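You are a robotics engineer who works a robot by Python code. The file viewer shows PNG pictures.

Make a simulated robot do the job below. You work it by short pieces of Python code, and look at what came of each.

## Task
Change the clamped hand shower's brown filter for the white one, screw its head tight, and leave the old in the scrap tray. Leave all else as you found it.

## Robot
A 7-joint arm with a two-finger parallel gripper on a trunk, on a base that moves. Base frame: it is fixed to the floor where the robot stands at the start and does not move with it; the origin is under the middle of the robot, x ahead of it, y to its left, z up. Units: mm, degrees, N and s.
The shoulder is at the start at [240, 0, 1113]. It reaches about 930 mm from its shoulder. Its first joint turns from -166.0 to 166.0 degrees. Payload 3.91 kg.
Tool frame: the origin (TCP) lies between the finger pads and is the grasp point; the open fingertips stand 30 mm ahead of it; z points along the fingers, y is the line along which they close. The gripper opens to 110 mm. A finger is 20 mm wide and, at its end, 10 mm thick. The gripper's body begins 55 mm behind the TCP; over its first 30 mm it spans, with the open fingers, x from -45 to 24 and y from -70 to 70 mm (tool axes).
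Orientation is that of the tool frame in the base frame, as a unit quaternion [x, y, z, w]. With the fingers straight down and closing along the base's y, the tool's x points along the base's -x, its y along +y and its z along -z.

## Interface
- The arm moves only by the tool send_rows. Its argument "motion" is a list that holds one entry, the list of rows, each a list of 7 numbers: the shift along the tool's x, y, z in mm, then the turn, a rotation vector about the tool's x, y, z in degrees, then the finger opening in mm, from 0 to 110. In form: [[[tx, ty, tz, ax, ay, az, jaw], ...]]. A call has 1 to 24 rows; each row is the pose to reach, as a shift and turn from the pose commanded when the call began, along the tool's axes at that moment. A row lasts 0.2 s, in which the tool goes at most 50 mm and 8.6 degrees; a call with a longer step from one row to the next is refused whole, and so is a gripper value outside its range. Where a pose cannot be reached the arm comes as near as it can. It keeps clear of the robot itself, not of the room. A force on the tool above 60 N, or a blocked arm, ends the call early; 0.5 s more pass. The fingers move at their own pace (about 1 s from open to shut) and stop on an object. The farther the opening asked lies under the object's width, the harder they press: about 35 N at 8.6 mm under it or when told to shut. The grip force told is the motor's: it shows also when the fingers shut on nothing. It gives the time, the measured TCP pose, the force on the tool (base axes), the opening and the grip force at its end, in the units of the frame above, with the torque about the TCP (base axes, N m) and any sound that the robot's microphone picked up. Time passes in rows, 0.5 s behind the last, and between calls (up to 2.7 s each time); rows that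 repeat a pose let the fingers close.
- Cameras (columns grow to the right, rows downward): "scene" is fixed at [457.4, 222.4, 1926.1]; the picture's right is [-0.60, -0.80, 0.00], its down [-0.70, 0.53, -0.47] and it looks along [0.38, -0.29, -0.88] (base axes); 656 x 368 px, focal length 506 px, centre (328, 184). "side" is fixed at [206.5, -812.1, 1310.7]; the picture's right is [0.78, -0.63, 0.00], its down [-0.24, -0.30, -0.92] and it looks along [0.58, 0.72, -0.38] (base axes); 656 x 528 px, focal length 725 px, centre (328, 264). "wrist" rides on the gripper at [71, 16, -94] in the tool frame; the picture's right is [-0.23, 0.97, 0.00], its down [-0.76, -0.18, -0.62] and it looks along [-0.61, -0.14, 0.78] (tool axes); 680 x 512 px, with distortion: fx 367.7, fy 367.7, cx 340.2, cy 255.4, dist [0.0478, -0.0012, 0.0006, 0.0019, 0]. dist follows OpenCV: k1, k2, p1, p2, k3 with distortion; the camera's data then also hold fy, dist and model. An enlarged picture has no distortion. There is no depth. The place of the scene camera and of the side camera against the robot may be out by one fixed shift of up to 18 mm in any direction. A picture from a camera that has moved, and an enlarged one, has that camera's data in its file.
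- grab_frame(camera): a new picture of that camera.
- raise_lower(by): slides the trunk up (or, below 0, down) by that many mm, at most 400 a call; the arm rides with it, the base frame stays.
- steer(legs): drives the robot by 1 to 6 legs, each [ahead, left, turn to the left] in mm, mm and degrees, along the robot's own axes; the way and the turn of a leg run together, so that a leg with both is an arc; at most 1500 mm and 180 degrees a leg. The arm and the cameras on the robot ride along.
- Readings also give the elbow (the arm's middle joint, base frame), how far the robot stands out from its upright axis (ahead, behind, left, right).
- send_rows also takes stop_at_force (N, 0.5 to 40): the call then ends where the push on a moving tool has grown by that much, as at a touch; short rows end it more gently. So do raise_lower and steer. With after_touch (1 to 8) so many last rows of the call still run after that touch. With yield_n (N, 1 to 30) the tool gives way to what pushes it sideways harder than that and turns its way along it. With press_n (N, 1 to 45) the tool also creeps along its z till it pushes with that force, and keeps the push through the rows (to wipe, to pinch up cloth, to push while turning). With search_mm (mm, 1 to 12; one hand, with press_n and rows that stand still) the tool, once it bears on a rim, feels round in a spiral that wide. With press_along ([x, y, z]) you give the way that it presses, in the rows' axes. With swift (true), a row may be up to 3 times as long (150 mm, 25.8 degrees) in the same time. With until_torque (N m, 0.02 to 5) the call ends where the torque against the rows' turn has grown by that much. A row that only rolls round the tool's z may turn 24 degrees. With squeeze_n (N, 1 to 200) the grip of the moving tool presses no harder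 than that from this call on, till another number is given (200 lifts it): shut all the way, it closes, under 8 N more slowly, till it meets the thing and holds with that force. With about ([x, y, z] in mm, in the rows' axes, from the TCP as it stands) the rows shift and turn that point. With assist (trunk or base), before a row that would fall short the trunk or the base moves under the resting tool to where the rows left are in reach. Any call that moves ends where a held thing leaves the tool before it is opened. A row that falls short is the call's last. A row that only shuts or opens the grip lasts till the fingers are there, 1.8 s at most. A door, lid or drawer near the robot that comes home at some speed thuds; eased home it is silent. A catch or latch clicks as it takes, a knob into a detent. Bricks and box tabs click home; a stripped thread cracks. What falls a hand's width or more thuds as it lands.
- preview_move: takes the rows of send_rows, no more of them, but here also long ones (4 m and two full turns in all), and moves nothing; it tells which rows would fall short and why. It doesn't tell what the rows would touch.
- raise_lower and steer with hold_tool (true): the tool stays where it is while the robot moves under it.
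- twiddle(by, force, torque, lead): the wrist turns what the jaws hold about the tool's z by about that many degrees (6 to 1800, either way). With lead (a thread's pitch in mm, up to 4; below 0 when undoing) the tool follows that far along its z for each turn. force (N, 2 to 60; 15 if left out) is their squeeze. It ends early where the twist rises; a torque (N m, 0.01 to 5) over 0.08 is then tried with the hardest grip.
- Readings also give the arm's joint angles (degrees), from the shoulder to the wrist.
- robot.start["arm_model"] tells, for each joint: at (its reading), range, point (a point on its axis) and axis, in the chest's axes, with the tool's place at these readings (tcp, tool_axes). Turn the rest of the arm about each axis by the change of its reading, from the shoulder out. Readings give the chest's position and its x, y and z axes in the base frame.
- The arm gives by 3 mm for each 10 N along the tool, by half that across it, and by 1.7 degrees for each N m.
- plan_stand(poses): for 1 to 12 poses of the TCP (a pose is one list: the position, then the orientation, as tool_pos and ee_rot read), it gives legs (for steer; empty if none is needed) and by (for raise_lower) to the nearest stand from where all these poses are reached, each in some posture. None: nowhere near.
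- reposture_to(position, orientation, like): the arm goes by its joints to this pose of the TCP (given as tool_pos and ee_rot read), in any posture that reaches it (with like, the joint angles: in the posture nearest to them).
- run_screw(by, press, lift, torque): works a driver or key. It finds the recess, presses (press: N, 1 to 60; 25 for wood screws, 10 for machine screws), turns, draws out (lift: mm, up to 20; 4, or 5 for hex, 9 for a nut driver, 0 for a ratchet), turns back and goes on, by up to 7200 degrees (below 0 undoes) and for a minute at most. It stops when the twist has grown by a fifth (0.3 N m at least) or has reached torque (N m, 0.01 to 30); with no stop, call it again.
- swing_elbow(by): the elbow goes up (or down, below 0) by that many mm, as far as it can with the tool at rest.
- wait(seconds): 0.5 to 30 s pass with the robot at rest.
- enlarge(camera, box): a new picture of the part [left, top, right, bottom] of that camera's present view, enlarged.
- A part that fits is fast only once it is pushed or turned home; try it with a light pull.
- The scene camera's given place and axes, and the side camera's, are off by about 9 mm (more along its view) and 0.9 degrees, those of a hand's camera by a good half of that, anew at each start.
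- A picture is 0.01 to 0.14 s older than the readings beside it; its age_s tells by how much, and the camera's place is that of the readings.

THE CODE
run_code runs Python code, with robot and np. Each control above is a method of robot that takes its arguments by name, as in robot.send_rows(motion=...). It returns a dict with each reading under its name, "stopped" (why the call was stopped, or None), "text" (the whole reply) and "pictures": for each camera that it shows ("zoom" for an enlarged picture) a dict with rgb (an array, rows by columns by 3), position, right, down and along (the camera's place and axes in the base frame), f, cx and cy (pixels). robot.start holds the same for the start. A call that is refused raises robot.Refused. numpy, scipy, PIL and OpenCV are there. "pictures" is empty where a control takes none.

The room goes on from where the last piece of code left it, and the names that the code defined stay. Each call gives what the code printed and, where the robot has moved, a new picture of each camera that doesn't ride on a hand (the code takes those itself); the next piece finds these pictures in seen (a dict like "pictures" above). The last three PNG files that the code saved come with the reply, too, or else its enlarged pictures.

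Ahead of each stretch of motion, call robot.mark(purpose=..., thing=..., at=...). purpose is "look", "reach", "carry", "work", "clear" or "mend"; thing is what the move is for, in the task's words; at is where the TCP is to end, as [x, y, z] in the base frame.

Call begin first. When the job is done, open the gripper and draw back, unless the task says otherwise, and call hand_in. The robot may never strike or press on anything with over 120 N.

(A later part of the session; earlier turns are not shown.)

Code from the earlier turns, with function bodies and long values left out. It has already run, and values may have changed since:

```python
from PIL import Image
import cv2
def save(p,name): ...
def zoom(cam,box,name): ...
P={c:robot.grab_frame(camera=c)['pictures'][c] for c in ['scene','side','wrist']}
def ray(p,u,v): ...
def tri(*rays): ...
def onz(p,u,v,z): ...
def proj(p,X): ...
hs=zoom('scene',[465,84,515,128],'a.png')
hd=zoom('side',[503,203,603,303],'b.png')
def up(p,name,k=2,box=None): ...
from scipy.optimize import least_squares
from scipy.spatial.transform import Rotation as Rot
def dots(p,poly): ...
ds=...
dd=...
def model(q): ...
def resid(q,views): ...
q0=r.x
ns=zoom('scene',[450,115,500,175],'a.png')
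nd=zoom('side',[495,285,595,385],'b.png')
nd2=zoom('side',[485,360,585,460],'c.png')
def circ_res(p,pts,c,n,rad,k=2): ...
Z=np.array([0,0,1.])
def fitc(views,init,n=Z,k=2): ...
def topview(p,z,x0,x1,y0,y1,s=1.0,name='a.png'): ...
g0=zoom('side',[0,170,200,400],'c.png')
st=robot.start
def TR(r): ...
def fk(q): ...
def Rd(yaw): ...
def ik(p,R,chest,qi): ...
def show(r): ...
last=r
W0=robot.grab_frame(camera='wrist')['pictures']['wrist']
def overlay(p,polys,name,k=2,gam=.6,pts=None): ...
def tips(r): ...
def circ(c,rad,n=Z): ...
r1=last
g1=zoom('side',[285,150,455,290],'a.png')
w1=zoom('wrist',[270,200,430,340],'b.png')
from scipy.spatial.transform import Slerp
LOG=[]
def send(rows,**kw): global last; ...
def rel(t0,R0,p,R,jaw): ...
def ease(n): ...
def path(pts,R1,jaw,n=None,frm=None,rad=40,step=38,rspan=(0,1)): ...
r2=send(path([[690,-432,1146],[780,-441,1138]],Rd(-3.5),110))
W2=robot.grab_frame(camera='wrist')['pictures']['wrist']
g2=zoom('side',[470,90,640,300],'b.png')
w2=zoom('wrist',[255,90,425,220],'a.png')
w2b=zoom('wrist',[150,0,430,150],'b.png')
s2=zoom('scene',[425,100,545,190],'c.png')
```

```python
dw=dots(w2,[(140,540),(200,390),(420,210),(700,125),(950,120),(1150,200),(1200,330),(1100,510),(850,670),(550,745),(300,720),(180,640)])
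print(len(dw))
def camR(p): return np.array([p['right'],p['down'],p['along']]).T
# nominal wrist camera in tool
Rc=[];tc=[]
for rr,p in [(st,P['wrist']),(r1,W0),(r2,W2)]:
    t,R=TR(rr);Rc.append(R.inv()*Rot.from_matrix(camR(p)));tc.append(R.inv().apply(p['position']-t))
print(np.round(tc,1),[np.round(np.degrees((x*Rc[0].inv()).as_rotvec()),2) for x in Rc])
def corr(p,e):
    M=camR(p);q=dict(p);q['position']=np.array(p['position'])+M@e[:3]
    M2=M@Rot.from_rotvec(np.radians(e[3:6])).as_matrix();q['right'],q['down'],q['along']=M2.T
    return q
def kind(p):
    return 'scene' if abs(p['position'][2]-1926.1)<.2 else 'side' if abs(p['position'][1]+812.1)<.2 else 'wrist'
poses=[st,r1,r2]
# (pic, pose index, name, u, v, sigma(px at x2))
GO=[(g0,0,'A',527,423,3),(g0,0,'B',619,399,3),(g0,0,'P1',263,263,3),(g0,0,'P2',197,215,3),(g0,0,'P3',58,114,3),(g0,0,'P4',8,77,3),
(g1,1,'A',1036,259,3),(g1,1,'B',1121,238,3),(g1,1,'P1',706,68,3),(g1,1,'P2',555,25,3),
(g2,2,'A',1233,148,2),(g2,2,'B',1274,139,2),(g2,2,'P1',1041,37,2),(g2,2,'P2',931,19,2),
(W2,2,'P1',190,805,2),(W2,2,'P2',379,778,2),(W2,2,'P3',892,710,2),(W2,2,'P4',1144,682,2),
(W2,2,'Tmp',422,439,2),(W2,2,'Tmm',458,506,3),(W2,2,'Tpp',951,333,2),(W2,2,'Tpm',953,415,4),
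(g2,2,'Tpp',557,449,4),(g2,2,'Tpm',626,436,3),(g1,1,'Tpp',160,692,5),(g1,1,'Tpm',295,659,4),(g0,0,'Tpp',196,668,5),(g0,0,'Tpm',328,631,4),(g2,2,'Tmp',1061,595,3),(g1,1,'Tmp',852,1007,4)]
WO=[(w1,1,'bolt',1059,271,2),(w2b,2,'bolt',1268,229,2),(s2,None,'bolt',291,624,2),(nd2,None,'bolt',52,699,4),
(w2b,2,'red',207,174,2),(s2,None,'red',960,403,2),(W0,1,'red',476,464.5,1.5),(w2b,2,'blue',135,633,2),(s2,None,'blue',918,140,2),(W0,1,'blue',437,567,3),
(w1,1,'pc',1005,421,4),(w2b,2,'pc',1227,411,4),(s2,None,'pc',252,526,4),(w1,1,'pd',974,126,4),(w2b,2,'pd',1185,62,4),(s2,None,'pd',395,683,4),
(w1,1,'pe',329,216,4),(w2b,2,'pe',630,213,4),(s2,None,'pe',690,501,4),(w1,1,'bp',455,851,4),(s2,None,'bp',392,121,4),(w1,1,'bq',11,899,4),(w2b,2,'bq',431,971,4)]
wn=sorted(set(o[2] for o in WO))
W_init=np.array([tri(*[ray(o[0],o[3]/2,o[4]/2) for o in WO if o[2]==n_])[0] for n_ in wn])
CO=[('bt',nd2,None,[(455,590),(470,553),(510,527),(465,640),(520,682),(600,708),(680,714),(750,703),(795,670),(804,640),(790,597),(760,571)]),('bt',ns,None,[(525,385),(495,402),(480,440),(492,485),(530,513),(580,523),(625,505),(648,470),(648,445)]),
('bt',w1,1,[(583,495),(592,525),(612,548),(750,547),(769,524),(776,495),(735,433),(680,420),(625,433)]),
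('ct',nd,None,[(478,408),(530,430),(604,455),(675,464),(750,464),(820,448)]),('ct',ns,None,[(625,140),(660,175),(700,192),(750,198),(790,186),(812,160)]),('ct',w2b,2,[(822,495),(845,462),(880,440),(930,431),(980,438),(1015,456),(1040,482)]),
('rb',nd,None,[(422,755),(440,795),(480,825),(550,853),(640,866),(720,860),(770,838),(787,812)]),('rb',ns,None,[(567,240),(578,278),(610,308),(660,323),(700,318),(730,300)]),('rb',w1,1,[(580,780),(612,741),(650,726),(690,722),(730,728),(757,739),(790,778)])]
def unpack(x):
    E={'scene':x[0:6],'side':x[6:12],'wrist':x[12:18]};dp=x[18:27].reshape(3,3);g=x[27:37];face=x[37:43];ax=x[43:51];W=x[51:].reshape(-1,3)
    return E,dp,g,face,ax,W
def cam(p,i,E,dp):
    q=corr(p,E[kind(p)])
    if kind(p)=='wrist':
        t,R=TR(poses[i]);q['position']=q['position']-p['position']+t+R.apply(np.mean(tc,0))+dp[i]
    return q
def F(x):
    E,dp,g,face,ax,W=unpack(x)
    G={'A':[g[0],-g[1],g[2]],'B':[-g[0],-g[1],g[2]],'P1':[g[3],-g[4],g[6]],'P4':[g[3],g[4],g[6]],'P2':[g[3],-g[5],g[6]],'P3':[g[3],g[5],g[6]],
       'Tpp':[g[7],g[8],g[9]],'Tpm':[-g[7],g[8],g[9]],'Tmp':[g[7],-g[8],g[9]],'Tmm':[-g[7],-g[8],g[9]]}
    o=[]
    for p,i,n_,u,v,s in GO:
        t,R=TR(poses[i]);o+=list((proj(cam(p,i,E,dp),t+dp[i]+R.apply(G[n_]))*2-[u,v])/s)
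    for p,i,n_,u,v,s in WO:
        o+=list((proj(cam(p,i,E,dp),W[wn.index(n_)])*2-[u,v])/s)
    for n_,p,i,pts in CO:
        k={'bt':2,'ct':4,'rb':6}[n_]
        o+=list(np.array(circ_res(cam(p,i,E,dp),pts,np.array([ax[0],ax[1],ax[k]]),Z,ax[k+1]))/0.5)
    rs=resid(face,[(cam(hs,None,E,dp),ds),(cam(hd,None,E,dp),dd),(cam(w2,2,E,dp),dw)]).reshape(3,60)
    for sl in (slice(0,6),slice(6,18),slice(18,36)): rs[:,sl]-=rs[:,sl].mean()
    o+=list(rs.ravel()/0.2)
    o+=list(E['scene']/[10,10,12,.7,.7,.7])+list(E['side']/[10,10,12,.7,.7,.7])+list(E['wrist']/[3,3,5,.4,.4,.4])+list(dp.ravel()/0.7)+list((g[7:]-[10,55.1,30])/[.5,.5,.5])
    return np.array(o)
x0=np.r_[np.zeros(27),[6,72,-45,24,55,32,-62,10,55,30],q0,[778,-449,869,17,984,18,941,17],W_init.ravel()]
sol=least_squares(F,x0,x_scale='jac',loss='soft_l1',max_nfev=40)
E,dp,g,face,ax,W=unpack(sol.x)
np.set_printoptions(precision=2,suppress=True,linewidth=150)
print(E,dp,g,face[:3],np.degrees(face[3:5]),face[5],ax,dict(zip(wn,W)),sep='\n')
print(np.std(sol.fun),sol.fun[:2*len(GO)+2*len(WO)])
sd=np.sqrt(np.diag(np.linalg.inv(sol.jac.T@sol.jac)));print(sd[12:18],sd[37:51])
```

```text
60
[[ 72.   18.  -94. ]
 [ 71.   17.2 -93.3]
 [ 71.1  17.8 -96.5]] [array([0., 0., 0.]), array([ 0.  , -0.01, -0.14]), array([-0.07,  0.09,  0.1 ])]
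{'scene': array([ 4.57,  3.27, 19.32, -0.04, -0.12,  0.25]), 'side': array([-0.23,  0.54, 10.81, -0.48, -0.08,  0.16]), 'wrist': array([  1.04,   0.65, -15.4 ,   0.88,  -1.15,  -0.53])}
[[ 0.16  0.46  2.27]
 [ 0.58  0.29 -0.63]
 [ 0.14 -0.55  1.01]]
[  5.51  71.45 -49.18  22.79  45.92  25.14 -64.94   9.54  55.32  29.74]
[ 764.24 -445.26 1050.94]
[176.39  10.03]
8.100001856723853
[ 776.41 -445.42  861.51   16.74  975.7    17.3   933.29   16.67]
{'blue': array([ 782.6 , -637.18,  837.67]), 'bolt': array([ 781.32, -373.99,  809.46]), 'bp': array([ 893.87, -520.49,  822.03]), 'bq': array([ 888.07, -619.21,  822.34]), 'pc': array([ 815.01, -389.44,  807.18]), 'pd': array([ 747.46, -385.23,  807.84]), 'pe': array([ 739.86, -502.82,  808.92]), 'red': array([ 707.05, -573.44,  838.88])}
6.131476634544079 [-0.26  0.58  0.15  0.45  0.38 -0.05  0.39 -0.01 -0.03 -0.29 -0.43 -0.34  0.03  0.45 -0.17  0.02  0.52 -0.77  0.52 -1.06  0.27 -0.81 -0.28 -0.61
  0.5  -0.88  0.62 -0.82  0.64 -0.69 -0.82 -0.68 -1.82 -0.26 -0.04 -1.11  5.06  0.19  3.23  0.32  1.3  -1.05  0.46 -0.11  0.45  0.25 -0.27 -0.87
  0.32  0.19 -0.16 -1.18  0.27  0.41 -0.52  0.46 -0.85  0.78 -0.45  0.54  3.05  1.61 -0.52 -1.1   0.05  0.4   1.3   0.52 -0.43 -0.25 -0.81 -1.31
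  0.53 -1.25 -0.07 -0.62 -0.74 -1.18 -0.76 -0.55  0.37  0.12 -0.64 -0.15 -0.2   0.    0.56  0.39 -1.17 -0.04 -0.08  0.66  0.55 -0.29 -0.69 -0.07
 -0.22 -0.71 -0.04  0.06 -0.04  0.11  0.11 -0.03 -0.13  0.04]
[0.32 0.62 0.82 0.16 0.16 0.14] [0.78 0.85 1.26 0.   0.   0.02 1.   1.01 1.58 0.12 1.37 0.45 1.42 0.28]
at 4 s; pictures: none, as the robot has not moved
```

```python
k0=2*len(GO)+2*len(WO)
print(sol.fun[k0:],sol.nfev,sol.status)
for rr,p in [(st,P['wrist']),(r1,W0),(r2,W2),(r2,w2),(r2,w2b)]:
    Rt=Rot.from_matrix(camR(p))*Rc[0].inv()
    tf,Rf,_=fk(rr['joint angles'])
    print(p['position'],p['position']-Rt.apply([71,16,-94]),(Rt*Rd(0).inv()).as_euler('zyx',degrees=True),rr['tool_pos'],np.array(rr['chest axes']).T@tf+rr['chest position'],rr['chest position'],rr['robot x, y, heading'])
print(r2['text'])
```

```text
[ -0.24   0.17   0.69   1.67   1.31   0.05  -0.69  -0.08  -0.03   0.05   0.73   0.15  -0.04   0.23  -0.67   0.3   -0.66  -0.57  -1.1   -0.05   0.63
   0.09  -0.32  -0.3   -0.45  -0.56  -0.61   0.28   0.36   0.42   2.76   0.09  -0.01  -0.68  -0.01   1.13  -0.09  -1.28  -1.46   0.85   2.96   3.11
  -4.26  -4.08  -4.04  -3.15  -0.24   2.45   4.54   0.09   0.23   0.07   0.02  -0.15   0.53   0.83   0.6   -0.7   -0.36  -0.31  -0.43  -0.18   0.44
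  -2.12  -1.28  -0.93  -0.32   0.54   1.26   1.06   1.23   1.4    1.49   1.64   1.83   1.88   0.21   0.27   0.32   0.35   0.39   0.47   0.5    0.52
   0.58   0.72   0.77   0.91   1.22   1.23   1.39   1.4    1.45   1.51   1.53   1.53   1.53   1.53   1.57   1.58   1.6    1.63   1.68   1.71   1.71
   1.84  -0.53  -0.5   -0.44  -0.35  -0.32  -0.18  -0.17  -0.07  -0.02  -0.01   0.01   0.05   0.06   0.06   0.11   0.12   0.15   0.15   0.26   0.47
   0.48   0.49   0.5    0.86   1.24   1.25   1.52   1.57   1.63   1.86  -0.19   0.11   0.24   0.25   0.29   0.32   0.39   0.66   0.68   0.72   0.74
   0.82   0.95   1.02   1.03   1.18   1.28   1.32   1.35   1.36   1.48   1.49   1.52   1.56   1.63   1.68   1.79   1.95   1.99   2.06  -0.9   -0.89
  -0.67  -0.63  -0.6   -0.55  -0.38  -0.17  -0.17  -0.14  -0.12  -0.05   0.     0.19   0.19   0.2    0.27   0.28   0.41   0.45   0.46   0.52   0.59
   0.66 -39.19  -0.46   0.45   0.91   9.67  10.08 -13.48 -13.12 -12.73 -12.15  -1.51  -0.25   2.54   3.2    5.74   7.64  11.13  11.95 -17.51 -17.05
 -17.   -16.15  -6.21  -4.91  -4.05  -3.97  -2.95  -2.93  -1.94  -1.92   1.36   3.07   8.69   8.91   9.61  10.69 -21.03 -20.81 -18.46 -16.1  -11.63
 -10.9   -9.06  -7.01  -2.92  -1.9   -1.48  -0.49  -0.14   8.02   9.89  17.13  19.12  24.5   27.    30.26  32.74  34.32  35.63  36.02   0.46   0.33
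   1.61  -0.05  -0.17   0.36  -0.02   0.05   0.9   -0.69  -0.12   0.22   0.35   0.22  -3.08   2.21  -2.88  -1.33   0.23   0.66   3.24   0.83   0.41
  -0.91   0.2   -0.78   1.45  -0.91   0.44  -0.52] 40 0
[ 274.1 -385.5 1206.7] [ 345.13 -401.36 1112.7 ] [ 0.11  0.   -0.  ] [346.1, -403.4, 1112.7] [ 344.97 -402.81 1113.06] [139.0, -0.1, 1113.3] [-2.1, 0.1, -0.2]
[ 495.  -385.4 1207.3] [ 566.09 -401.08 1113.31] [ 0.26 -0.01 -0.  ] [566.0, -402.5, 1114.0] [ 564.84 -402.58 1111.98] [358.5, 0.1, 1112.3] [220.6, -2.8, 0.1]
[ 709.9 -418.4 1231.5] [ 779.86 -438.67 1137.55] [-3.42 -0.03 -0.04] [780.0, -440.5, 1135.2] [ 779.13 -440.77 1135.65] [358.6, 0.2, 1112.4] [221.1, -2.8, 0.1]
[ 709.9 -418.4 1231.5] [ 779.86 -438.67 1137.55] [-3.42 -0.03 -0.04] [780.0, -440.5, 1135.2] [ 779.13 -440.77 1135.65] [358.6, 0.2, 1112.4] [221.1, -2.8, 0.1]
[ 709.9 -418.4 1231.5] [ 779.86 -438.67 1137.55] [-3.42 -0.03 -0.04] [780.0, -440.5, 1135.2] [ 779.13 -440.77 1135.65] [358.6, 0.2, 1112.4] [221.1, -2.8, 0.1]
time: 4.1
tool_pos: [780.0, -440.5, 1135.2]
ee_rot: [0.029, 1.0, -0.001, 0.001]
ft_force: [0.4, 0.0, 0.4]
torque: [0.01, -0.04, -0.02]
opening: 110.3
grasp_force: 0.1
joint angles: [10.4, 108.9, 76.8, 81.7, 72.6, 105.0, 86.9]
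elbow: [785.4, -95.0, 1236.0]
joints allow a turn about the tool's z of: [80.0, -260.0]
trunk travel left (down, up): [-628.0, 55.0]
robot x, y, heading: [221.1, -2.8, 0.1]
stands out: [641.0, 340.0, 340.0, 512.0]
chest position: [358.6, 0.2, 1112.4]
chest axes: [[1.0, 0.0014, 0.0001], [-0.0014, 1.0, 0.0], [-0.0001, 0.0, 1.0]]
at 4 s; pictures: none, as the robot has not moved
```

```python
TC=np.array([71.1,16.6,-94.0])
a_=np.arctan2(16.6,71.1)
RC=Rot.from_quat([0,1,0,0]).inv()*Rot.from_matrix(camR(P['wrist']))
def tool_from(p):
    Rt=Rot.from_matrix(camR(p))*RC.inv();return np.array(p['position'])-Rt.apply(TC),Rt
r=least_squares(lambda q:resid(np.r_[q,8.1],[(w2,dw)]),np.r_[onz(w2,335,198,1052),q0[3:5]]);print(r.x[:3],np.degrees(r.x[3:]),np.std(r.fun))
qw=np.r_[r.x,8.1]
def plane_uv(q,p,pts):
    c,n,a,b=model(q);out=[]
    for u,v in pts:
        o,d=ray(p,u,v);X=o+d*((c-o)@n)/(d@n)-c;out.append([X@a,X@b])
    out=np.array(out);return out-out.mean(0)
Ud=plane_uv(q0,hd,dd);Us=plane_uv(q0,hs,ds);Uw=plane_uv(qw,w2,dw)
def match(U):
    Dm=np.linalg.norm(Ud[:,None]-U[None],axis=2);print(Dm.min(1).max());return Dm.argmin(1)
ds2=ds[match(Us)];dw2=dw[match(Uw)]
rr_=np.linalg.norm(Ud,axis=1);print(np.sort(rr_))
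TP=[tool_from(P['wrist']),tool_from(W0),tool_from(W2)]
# ideal pattern
Ui=np.zeros_like(Ud);order=np.argsort(rr_);k=0
for m in (6,12,18,24):
    idx=order[k:k+m];k+=m
    an=np.arctan2(Ud[idx,1],Ud[idx,0]);ph=np.angle(np.exp(1j*an*m).mean())/m
    an=np.round((an-ph)*m/2/np.pi)*2*np.pi/m+ph
    Ui[idx]=rr_[idx].mean()*np.c_[np.cos(an),np.sin(an)]
print(np.abs(Ui-Ud).max())
def cam(p,i,E,dp):
    q=corr(p,E[kind(p)])
    if kind(p)=='wrist' and i is not None: q['position']=q['position']+dp[i]
    return q
def F(x):
    E,dp,g,face,ax,W=unpack(x)
    G={'A':[g[0],-g[1],g[2]],'B':[-g[0],-g[1],g[2]],'P1':[g[3],-g[4],g[6]],'P4':[g[3],g[4],g[6]],'P2':[g[3],-g[5],g[6]],'P3':[g[3],g[5],g[6]],
       'Tpp':[g[7],g[8],g[9]],'Tpm':[-g[7],g[8],g[9]],'Tmp':[g[7],-g[8],g[9]],'Tmm':[-g[7],-g[8],g[9]]}
    o=[]
    for p,i,n_,u,v,s in GO:
        t,R=TP[i];o+=list((proj(cam(p,i,E,dp),t+dp[i]+R.apply(G[n_]))*2-[u,v])/s)
    for p,i,n_,u,v,s in WO:
        o+=list((proj(cam(p,i,E,dp),W[wn.index(n_)])*2-[u,v])/s)
    for n_,p,i,pts in CO:
        k={'bt':2,'ct':4,'rb':6}[n_]
        o+=list(np.array(circ_res(cam(p,i,E,dp),pts,np.array([ax[0],ax[1],ax[k]]),Z,ax[k+1]))/0.5)
    c,n,a,b=model(face);X=c+face[5]*(np.outer(Ui[:,0],a)+np.outer(Ui[:,1],b))
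    for p,i,pts in [(hs,None,ds2),(hd,None,dd),(w2,2,dw2)]:
        o+=list(((proj(cam(p,i,E,dp),X)-pts)/1.0).ravel())
    o+=list(E['scene']/[10,10,12,.7,.7,.7])+list(E['side']/[10,10,12,.7,.7,.7])+list(E['wrist']/[3,3,5,.4,.4,.4])+list(dp.ravel()/0.4)+list((g[7:]-[10,55.1,30])/[.5,.5,.5])
    return np.array(o)
x0=np.r_[np.zeros(27),[6,72,-45,24,55,32,-62,10,55,30],q0[:5],1,[778,-449,869,17,984,18,941,17],W_init.ravel()]
sol=least_squares(F,x0,x_scale='jac',max_nfev=40)
sol=least_squares(F,sol.x,x_scale='jac',loss='soft_l1',max_nfev=40)
E,dp,g,face,ax,W=unpack(sol.x)
print(E,dp,g,face[:3],np.degrees(face[3:5]),face[5],ax,dict(zip(wn,W)),sep='\n')
print(np.std(sol.fun),sol.fun[:k0+63],np.std(sol.fun[k0+63:-30]))
sd=np.sqrt(np.diag(np.linalg.inv(sol.jac.T@sol.jac)));print(sd[12:18],sd[37:51])
```

```text
[ 780.41 -441.73 1041.41] [176.65   9.57] 0.2941472480725371
0.2764003365997953
0.7532485013608842
[ 8.38  8.39  8.39  8.42  8.43  8.44 16.66 16.68 16.68 16.69 16.7  16.71 16.72 16.72 16.74 16.74 16.79 16.81 25.07 25.08 25.08 25.08 25.08 25.09
 25.09 25.1  25.13 25.13 25.13 25.14 25.16 25.16 25.16 25.17 25.18 25.18 32.58 32.58 32.6  32.61 32.62 32.62 32.62 32.63 32.65 32.65 32.65 32.67
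 32.67 32.67 32.68 32.68 32.7  32.73 32.77 32.78 32.78 32.79 32.85 32.86]
0.1719717904189011
{'scene': array([-3.86,  9.92, 12.68,  0.1 , -0.15, -0.3 ]), 'side': array([-1.2 ,  5.2 , 10.73, -0.08, -0.1 , -0.16]), 'wrist': array([  0.35,  -1.46, -16.04,   0.27,  -0.28,  -0.53])}
[[ 0.21 -0.02  0.17]
 [-0.48  0.23 -0.11]
 [ 0.13 -0.21 -0.03]]
[  5.52  71.29 -48.59  23.5   46.01  25.2  -64.13   9.62  55.71  29.98]
[ 769.92 -440.08 1049.29]
[176.8    9.95]
1.000180889961457
[ 781.96 -440.84  859.12   16.95  974.33   18.52  931.05   16.84]
{'blue': array([ 788.34, -632.12,  837.97]), 'bolt': array([ 786.12, -368.79,  807.44]), 'bp': array([ 900.37, -514.51,  821.64]), 'bq': array([ 894.19, -613.58,  822.38]), 'pc': array([ 819.8 , -383.48,  806.6 ]), 'pd': array([ 751.75, -379.88,  806.63]), 'pe': array([ 744.96, -498.27,  807.32]), 'red': array([ 712.22, -569.46,  837.87])}
0.3768204546887082 [-0.2  -0.2   0.26 -0.02 -0.45  0.13 -0.09  0.26  0.18  0.15  0.08  0.19  0.42  0.17  0.27  0.07  0.06 -0.01  0.16 -0.19 -0.13 -0.36 -0.55  0.21
 -0.15  0.17  0.27  0.27 -0.24 -0.12 -0.17 -0.18 -0.22  0.59 -0.03  0.17  1.16 -0.57  0.73 -0.02  0.4  -0.23 -0.36  0.26  0.47 -0.01  0.02 -0.88
 -0.01 -0.05 -0.29 -1.19  0.17 -0.16 -0.37  0.   -0.63  0.62 -0.04  0.32  0.6   0.14 -0.22  0.17  0.45 -0.33 -0.27  0.41 -0.15 -0.08 -0.2  -0.35
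  0.27 -0.37  0.19 -0.08  0.04 -0.1  -0.8   0.01 -0.   -0.29  0.16  0.03  0.07 -0.49  0.21  0.16 -0.24  0.11  0.15  0.44  0.17 -0.18 -0.16 -0.06
 -0.1  -0.44  0.08 -0.11  0.07 -0.19 -0.14  0.04  0.18 -0.05 -0.61 -0.13  0.61  1.48  1.34  0.2  -0.55 -0.02 -0.    0.14  0.99  0.51 -0.4   0.04
 -0.58  0.64 -0.31 -0.4  -1.24 -0.41  0.19 -0.24 -0.55 -0.29  0.3  -0.04 -0.39  0.11  0.21  0.24  2.53  0.34  0.55 -0.3  -0.23 -0.08 -0.57 -1.63
 -2.12 -0.52  0.83  0.31 -0.2   0.3  -0.1  -0.75 -0.08  0.71  1.1   0.19  0.26  0.1   0.01 -0.31  0.2   0.48  0.38 -0.15  0.28  0.22 -0.26 -0.35
 -0.01] 0.22267270503964795
[0.18 0.43 0.59 0.08 0.08 0.08] [0.5  0.44 0.68 0.   0.   0.   0.63 0.48 0.85 0.11 0.74 0.26 0.79 0.23]
at 4 s; pictures: none, as the robot has not moved
```

```python
def C(p): return corr(p,E[kind(p)])
def wr():
    return robot.grab_frame(camera='wrist')['pictures']['wrist']
def cur(pr=True):
    t,R=tool_from(wr())
    if pr: print('   cam-pose',t,(R*Rd(0).inv()).as_euler('zyx',degrees=True))
    return t,R
cmd=cur()
def go(rows,**kw):
    global cmd
    r=send(rows,**kw)
    t0,R0=cmd;x=np.array(rows[-1])
    cmd=(t0+R0.apply(x[:3]),R0*Rot.from_rotvec(np.radians(x[3:6])))
    m=cur()
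    if r['stopped'] or 'press_n' in kw or 'yield_n' in kw: cmd=m
    return r
AX=np.array([782.0,-440.8])
robot.mark(purpose='reach',thing="hand shower's head",at=[782,-440.8,1047])
rows=path([[*AX,1047]],Rd(-3.2),110,frm=cmd,n=5)
for x,j in zip(rows,[110,110,107,103,100]): x[6]=j
rows.append(np.r_[rows[-1][:6],0])
r=go(rows)
overlay(C(wr()),[],'a.png')
g3=zoom('side',[470,170,640,390],'b.png')
```

```text
cam-pose [ 779.88 -439.42 1137.55] [-3.54 -0.03 -0.04]
t 6.6 pos [782.6, -442.7, 1046.0] yaw,py,rx [-3.32 -0.11 -0.12] F [0.8, 0.4, -0.4] T [0.02, -0.01, 0.01] open 81.1 grip 34.7 q [8.4, 102.2, 82.2, 88.8, 78.0, 97.8, 84.7] stop: None
    {"joints allow a turn about the tool's z of": [80.0, -260.0]}
   cam-pose [ 781.63 -440.94 1045.67] [-3.43 -0.03 -0.07]
at 7 s; pictures: scene, side, a.png, b.png
```

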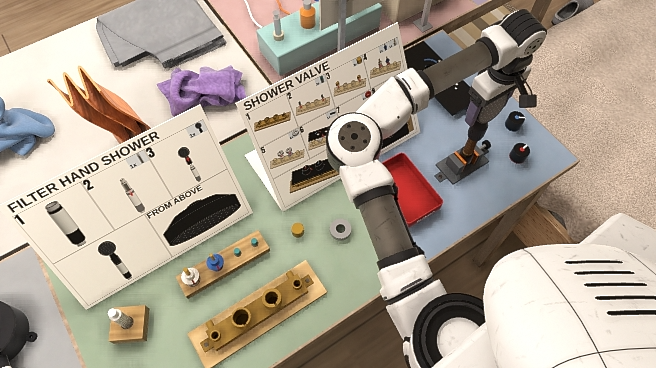

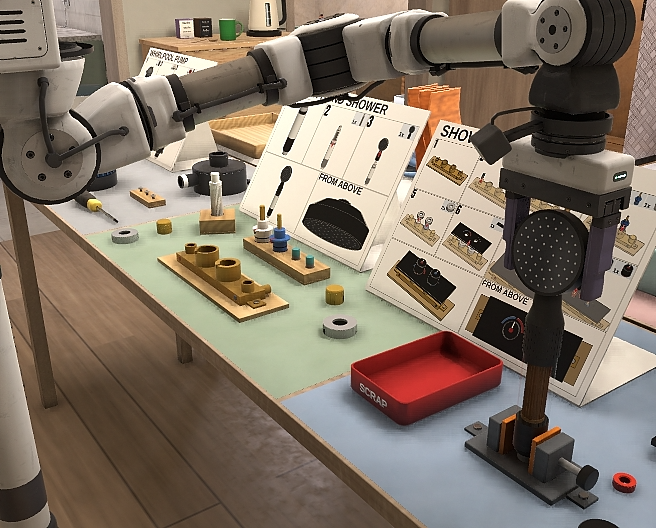

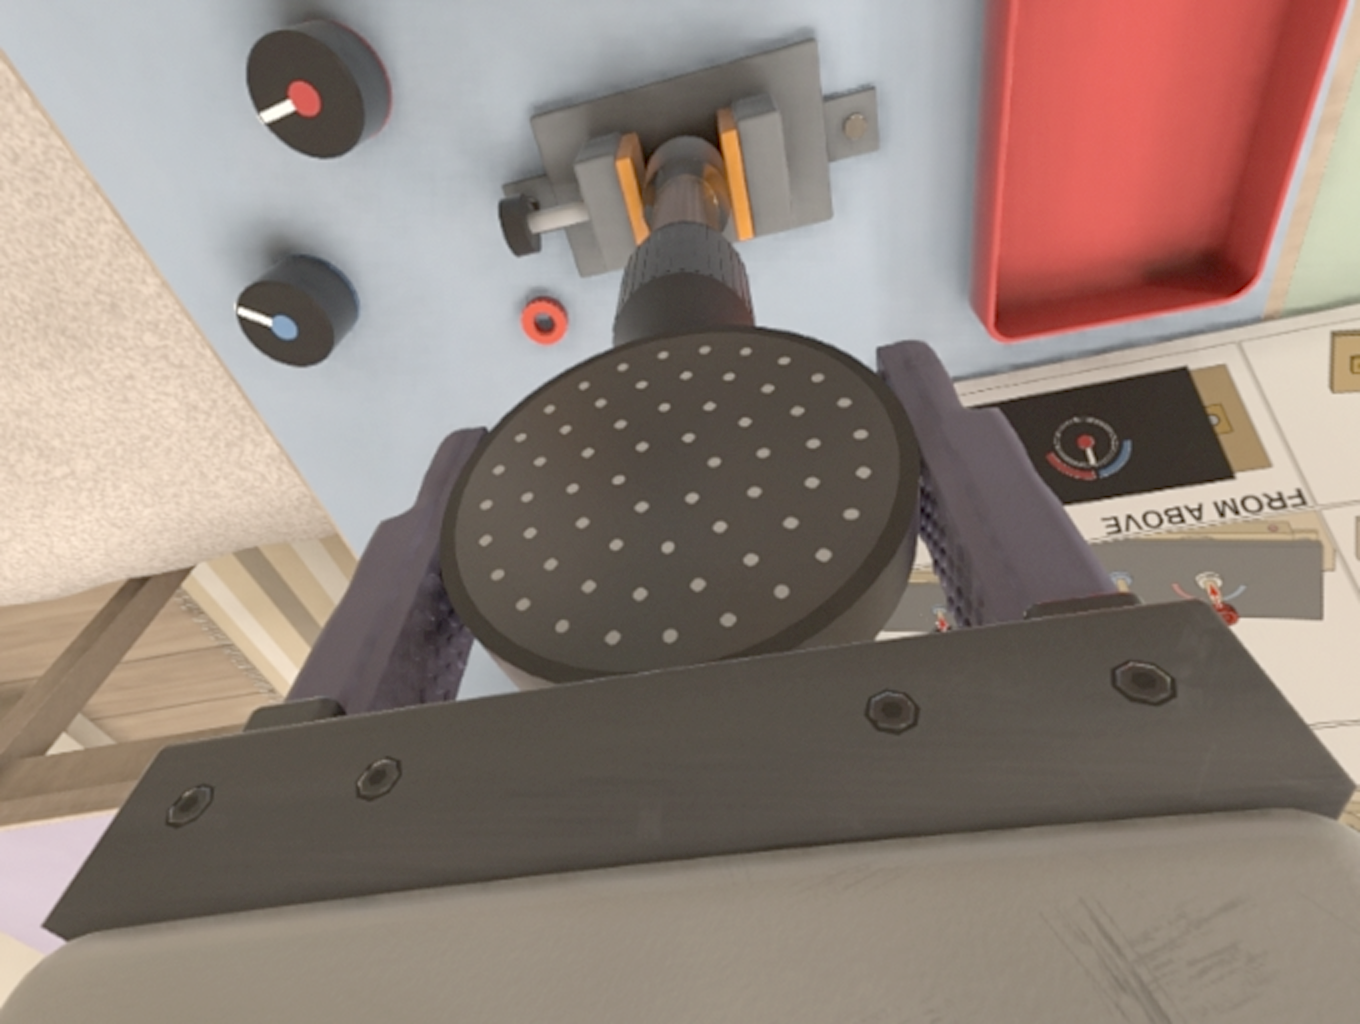

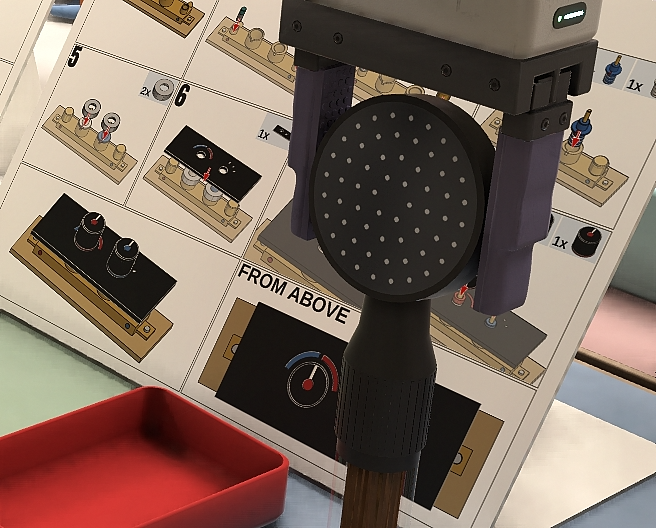

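```python
robot.mark(purpose='work',thing="hand shower's head",at=[782,-440.8,1048])
wg0=zoom('wrist',[200,90,480,350],'c.png')
def roll(angs,pitch=3.0,jaw=0):
    return [[0,0,a/360*pitch,0,0,a,jaw] for a in angs]
r=go(roll([-4,-10,-20,-35,-55,-75,-90]),until_torque=2.5)
print(r['text'])
n1=zoom('side',[495,285,595,385],'a.png');overlay(n1,[],'a.png')
overlay(C(wr()),[],'b.png',k=1)
```

```text
t 8.9 pos [782.8, -442.9, 1046.5] yaw,py,rx [86.92 -0.17  0.16] F [-0.2, 3.4, -2.0] T [-0.07, 0.01, 0.0] open 81.1 grip 35.3 q [8.0, 108.2, 88.2, 88.5, 71.9, 92.3, -4.0] stop: None
    {"joints allow a turn about the tool's z of": [170.0, -170.0]}
   cam-pose [ 781.49 -441.   1046.69] [87.   -0.05  0.22]
time: 8.9
tool_pos: [782.8, -442.9, 1046.5]
ee_rot: [-0.688, 0.726, 0.0, 0.002]
ft_force: [-0.2, 3.4, -2.0]
torque: [-0.07, 0.01, 0.0]
opening: 81.1
grasp_force: 35.3
joint angles: [8.0, 108.2, 88.2, 88.5, 71.9, 92.3, -4.0]
elbow: [792.8, -80.9, 1225.5]
joints allow a turn about the tool's z of: [170.0, -170.0]
trunk travel left (down, up): [-628.0, 55.0]
robot x, y, heading: [222.5, -0.9, -0.0]
stands out: [647.0, 340.0, 340.0, 543.0]
chest position: [358.9, 0.1, 1112.3]
chest axes: [[1.0, 0.0015, -0.0003], [-0.0015, 1.0, 0.0], [0.0003, 0.0, 1.0]]
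at 9 s; pictures: scene, side, c.png, a.png, b.png
```

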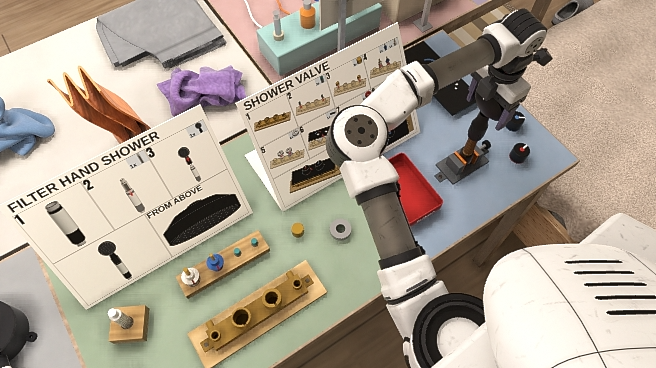

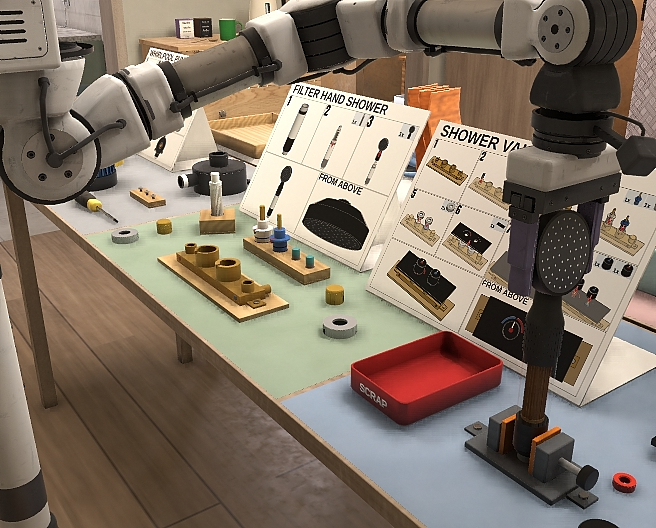

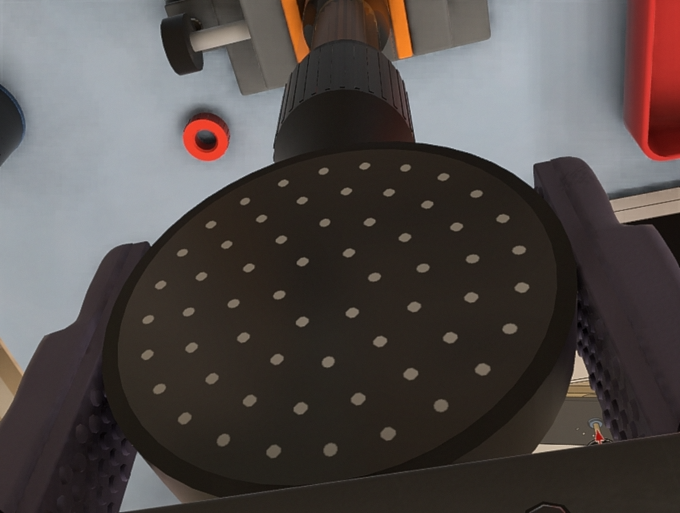

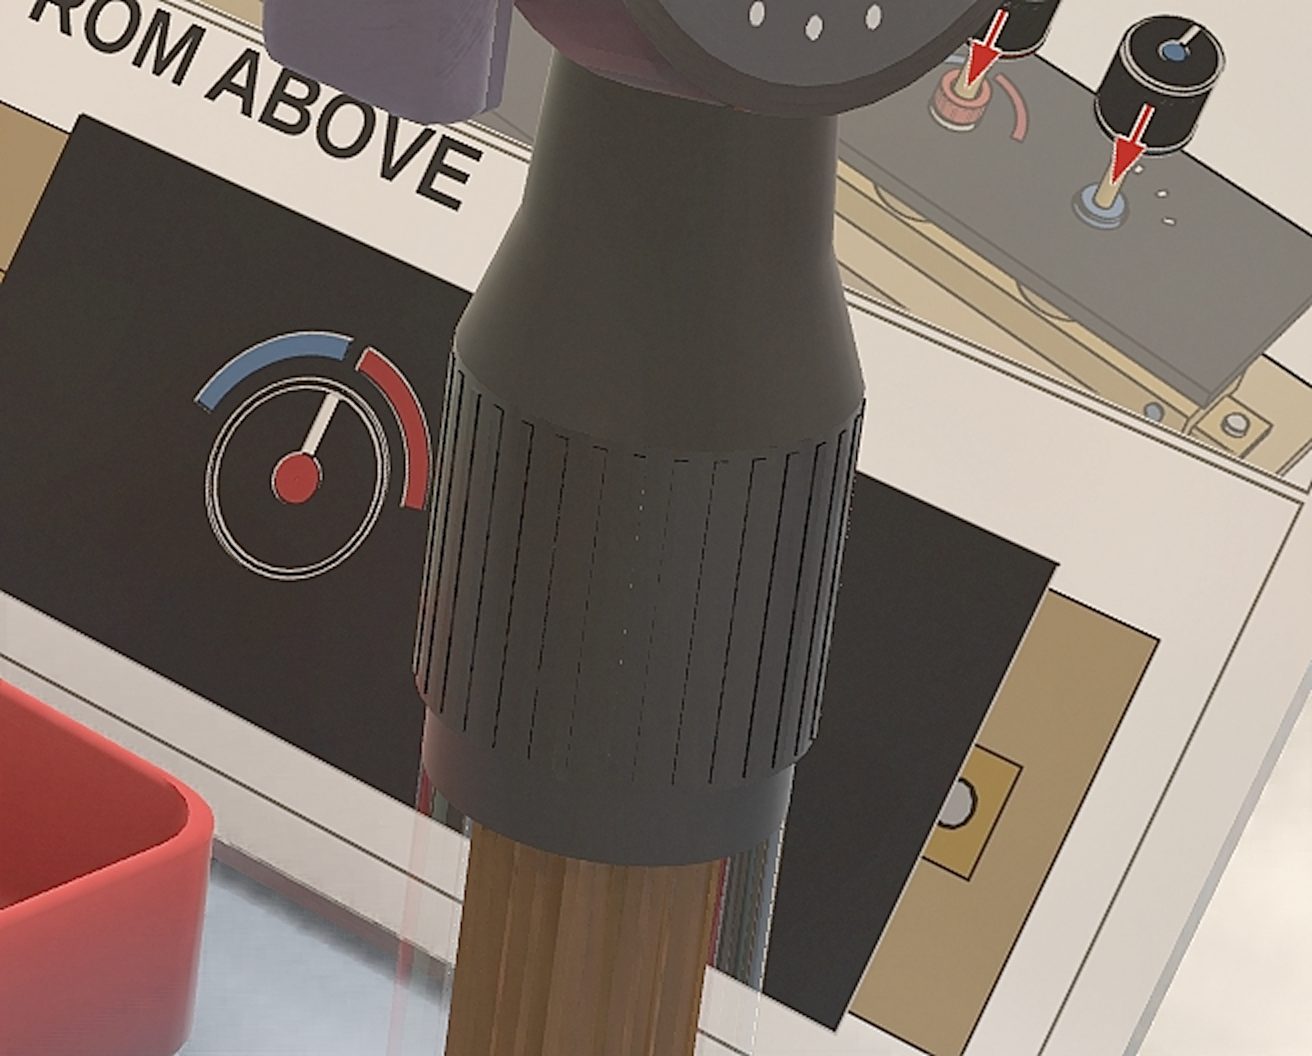

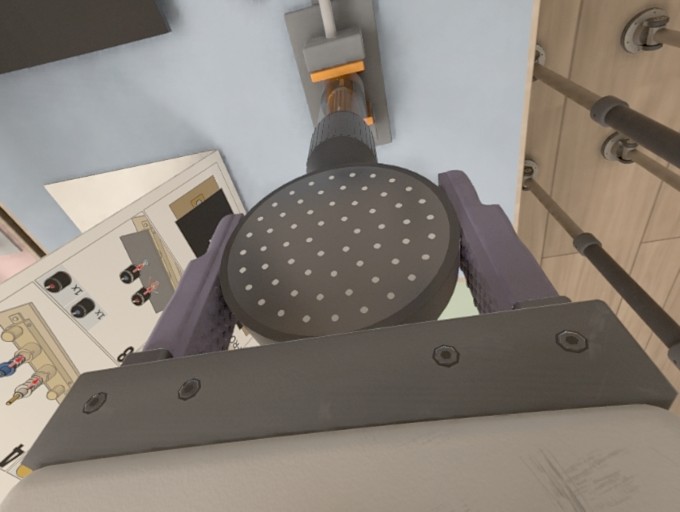

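```python
rows=roll([-14,-36,-58,-80,-102,-124,-146,-160],pitch=2.2)
print(robot.preview_move(motion=[rows])['text'])
r=go(rows,until_torque=1.5)
n2=zoom('side',[495,285,595,385],'a.png');overlay(n2,[],'a.png')
overlay(C(wr()),[],'b.png',k=1)
```

```text
every row is in reach
t 10.9 pos [782.2, -441.6, 1046.9] yaw,py,rx [-113.41    0.1    -0.06] F [0.8, 3.0, -1.1] T [-0.03, -0.01, -0.06] open 81.1 grip 34.6 q [7.9, 113.3, 93.3, 88.6, 66.5, 87.4, -161.9] stop: None
    {"joints allow a turn about the tool's z of": [330.0, -10.0]}
   cam-pose [ 782.17 -441.11 1047.17] [-113.31    0.03   -0.05]
at 11 s; pictures: scene, side, a.png, b.png
```

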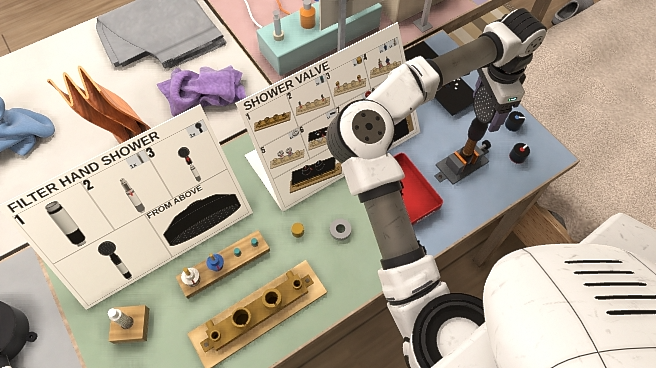

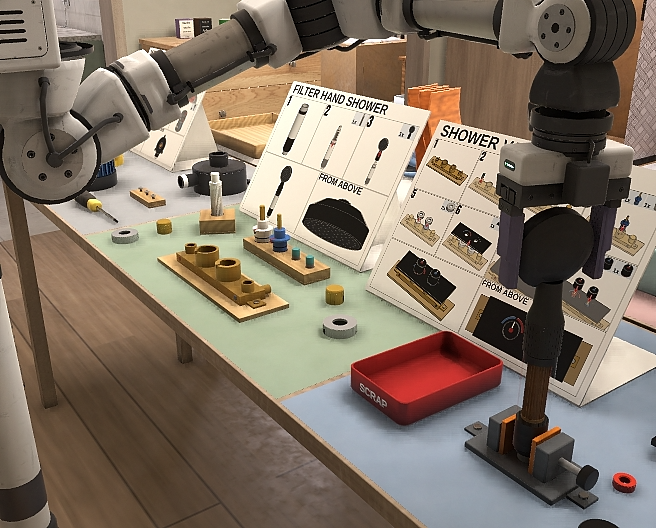

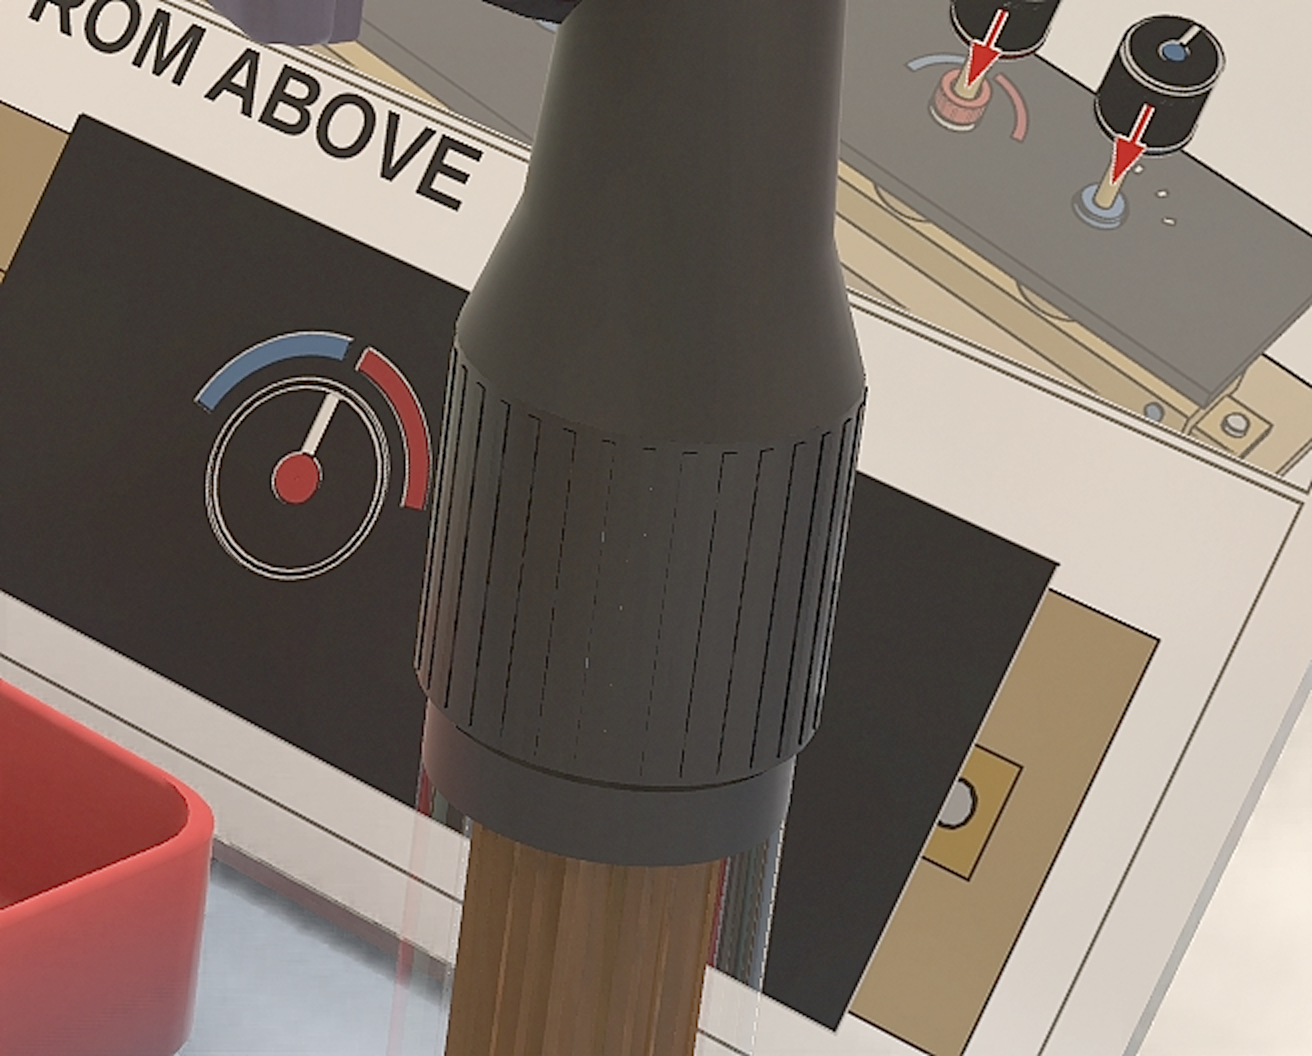

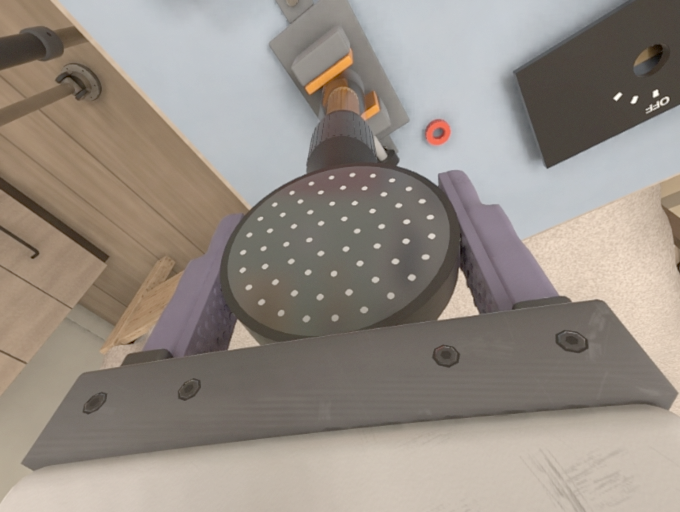

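```python
half=np.array([20,43,66,89,112,135,158,180.])
turned=250
def unscrew_stroke(back_z):
    global turned
    rows=[[0,0,back_z,0,0,0,95]]+[[0,0,back_z,0,0,a,95] for a in half]+[[0,0,back_z,0,0,180,0]]
    r=go(rows)
    if r['stopped'] or abs(r['opening']-81.1)>1: return r
    rows=[[0,0,-a/180*1.0-1.5*min(1,a/90),0,0,-a,0] for a in half]
    r=go(rows,until_torque=1.5);turned+=180
    return r
r=unscrew_stroke(0.2)
n3=zoom('side',[495,285,595,385],'a.png');overlay(n3,[],'a.png')
overlay(C(wr()),[],'b.png',k=1)
```

```text
t 15.4 pos [782.8, -441.7, 1047.7] yaw,py,rx [66.74  0.25 -0.03] F [2.7, -3.1, 2.7] T [0.02, -0.03, -0.02] open 81.1 grip 34.9 q [8.7, 101.2, 80.7, 88.3, 78.7, 99.4, 14.6] stop: None
    {"joints allow a turn about the tool's z of": [150.0, -190.0]}
   cam-pose [ 782.22 -440.32 1050.4 ] [66.74  0.19 -0.05]
t 17.7 pos [783.0, -440.5, 1049.2] yaw,py,rx [-112.84   -0.22   -0.13] F [0.9, 4.0, 0.3] T [-0.18, -0.16, -0.05] open 81.1 grip 35.0 q [7.8, 113.0, 92.6, 88.6, 67.1, 88.1, -162.6] stop: None
    {"joints allow a turn about the tool's z of": [330.0, -10.0]}
   cam-pose [ 782.31 -440.2  1051.24] [-112.81   -0.17   -0.06]
at 18 s; pictures: scene, side, a.png, b.png
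```

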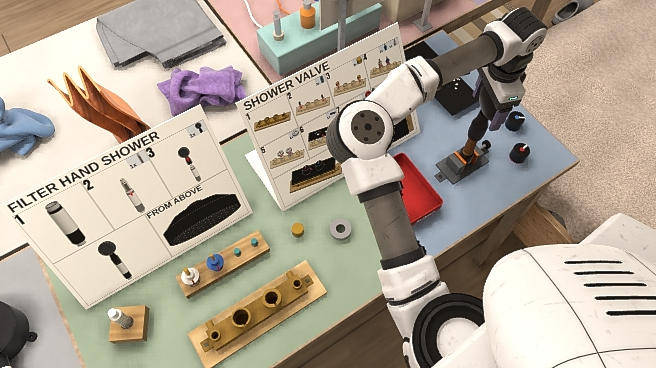

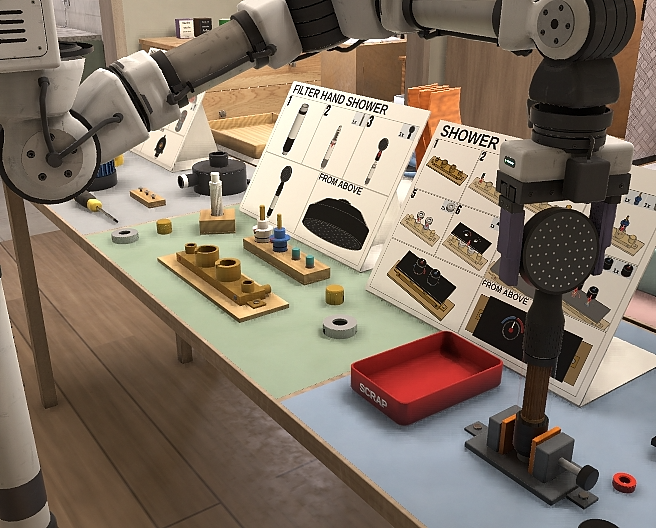

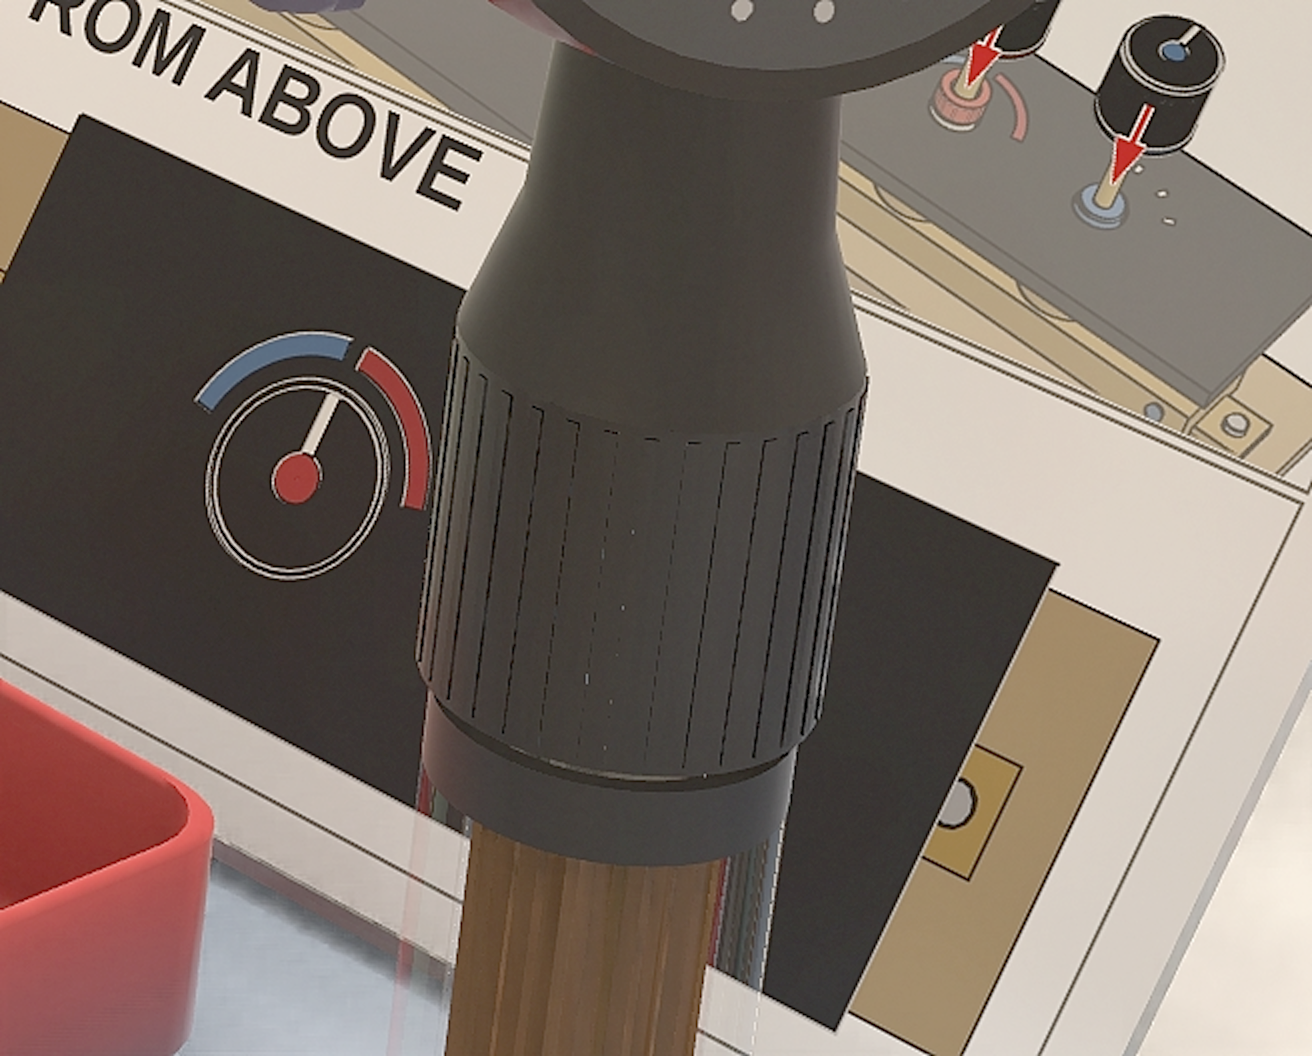

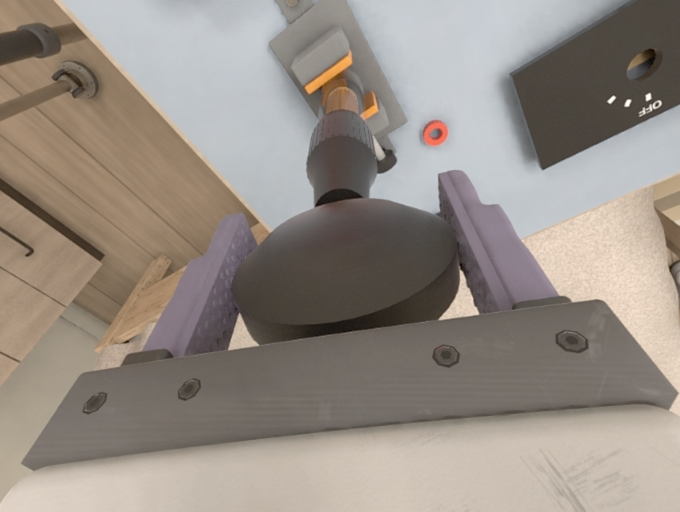

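```python
r=go([[0,0,-2.2,0,0,0,0]])
n4=zoom('side',[495,285,595,385],'a.png');overlay(n4,[],'a.png',k=1)
print(cmd[0])
```

```text
t 18.0 pos [783.0, -440.5, 1049.2] yaw,py,rx [-112.84   -0.22   -0.13] F [0.5, 5.3, -4.1] T [-0.23, -0.26, -0.05] open 81.1 grip 34.8 q [7.8, 113.1, 92.6, 88.6, 67.0, 88.1, -162.6] stop: None
    {"joints allow a turn about the tool's z of": [330.0, -10.0]}
   cam-pose [ 782.35 -440.2  1051.22] [-112.77   -0.17   -0.04]
[ 782.   -440.8  1053.23]
at 18 s; pictures: scene, side, a.png
```

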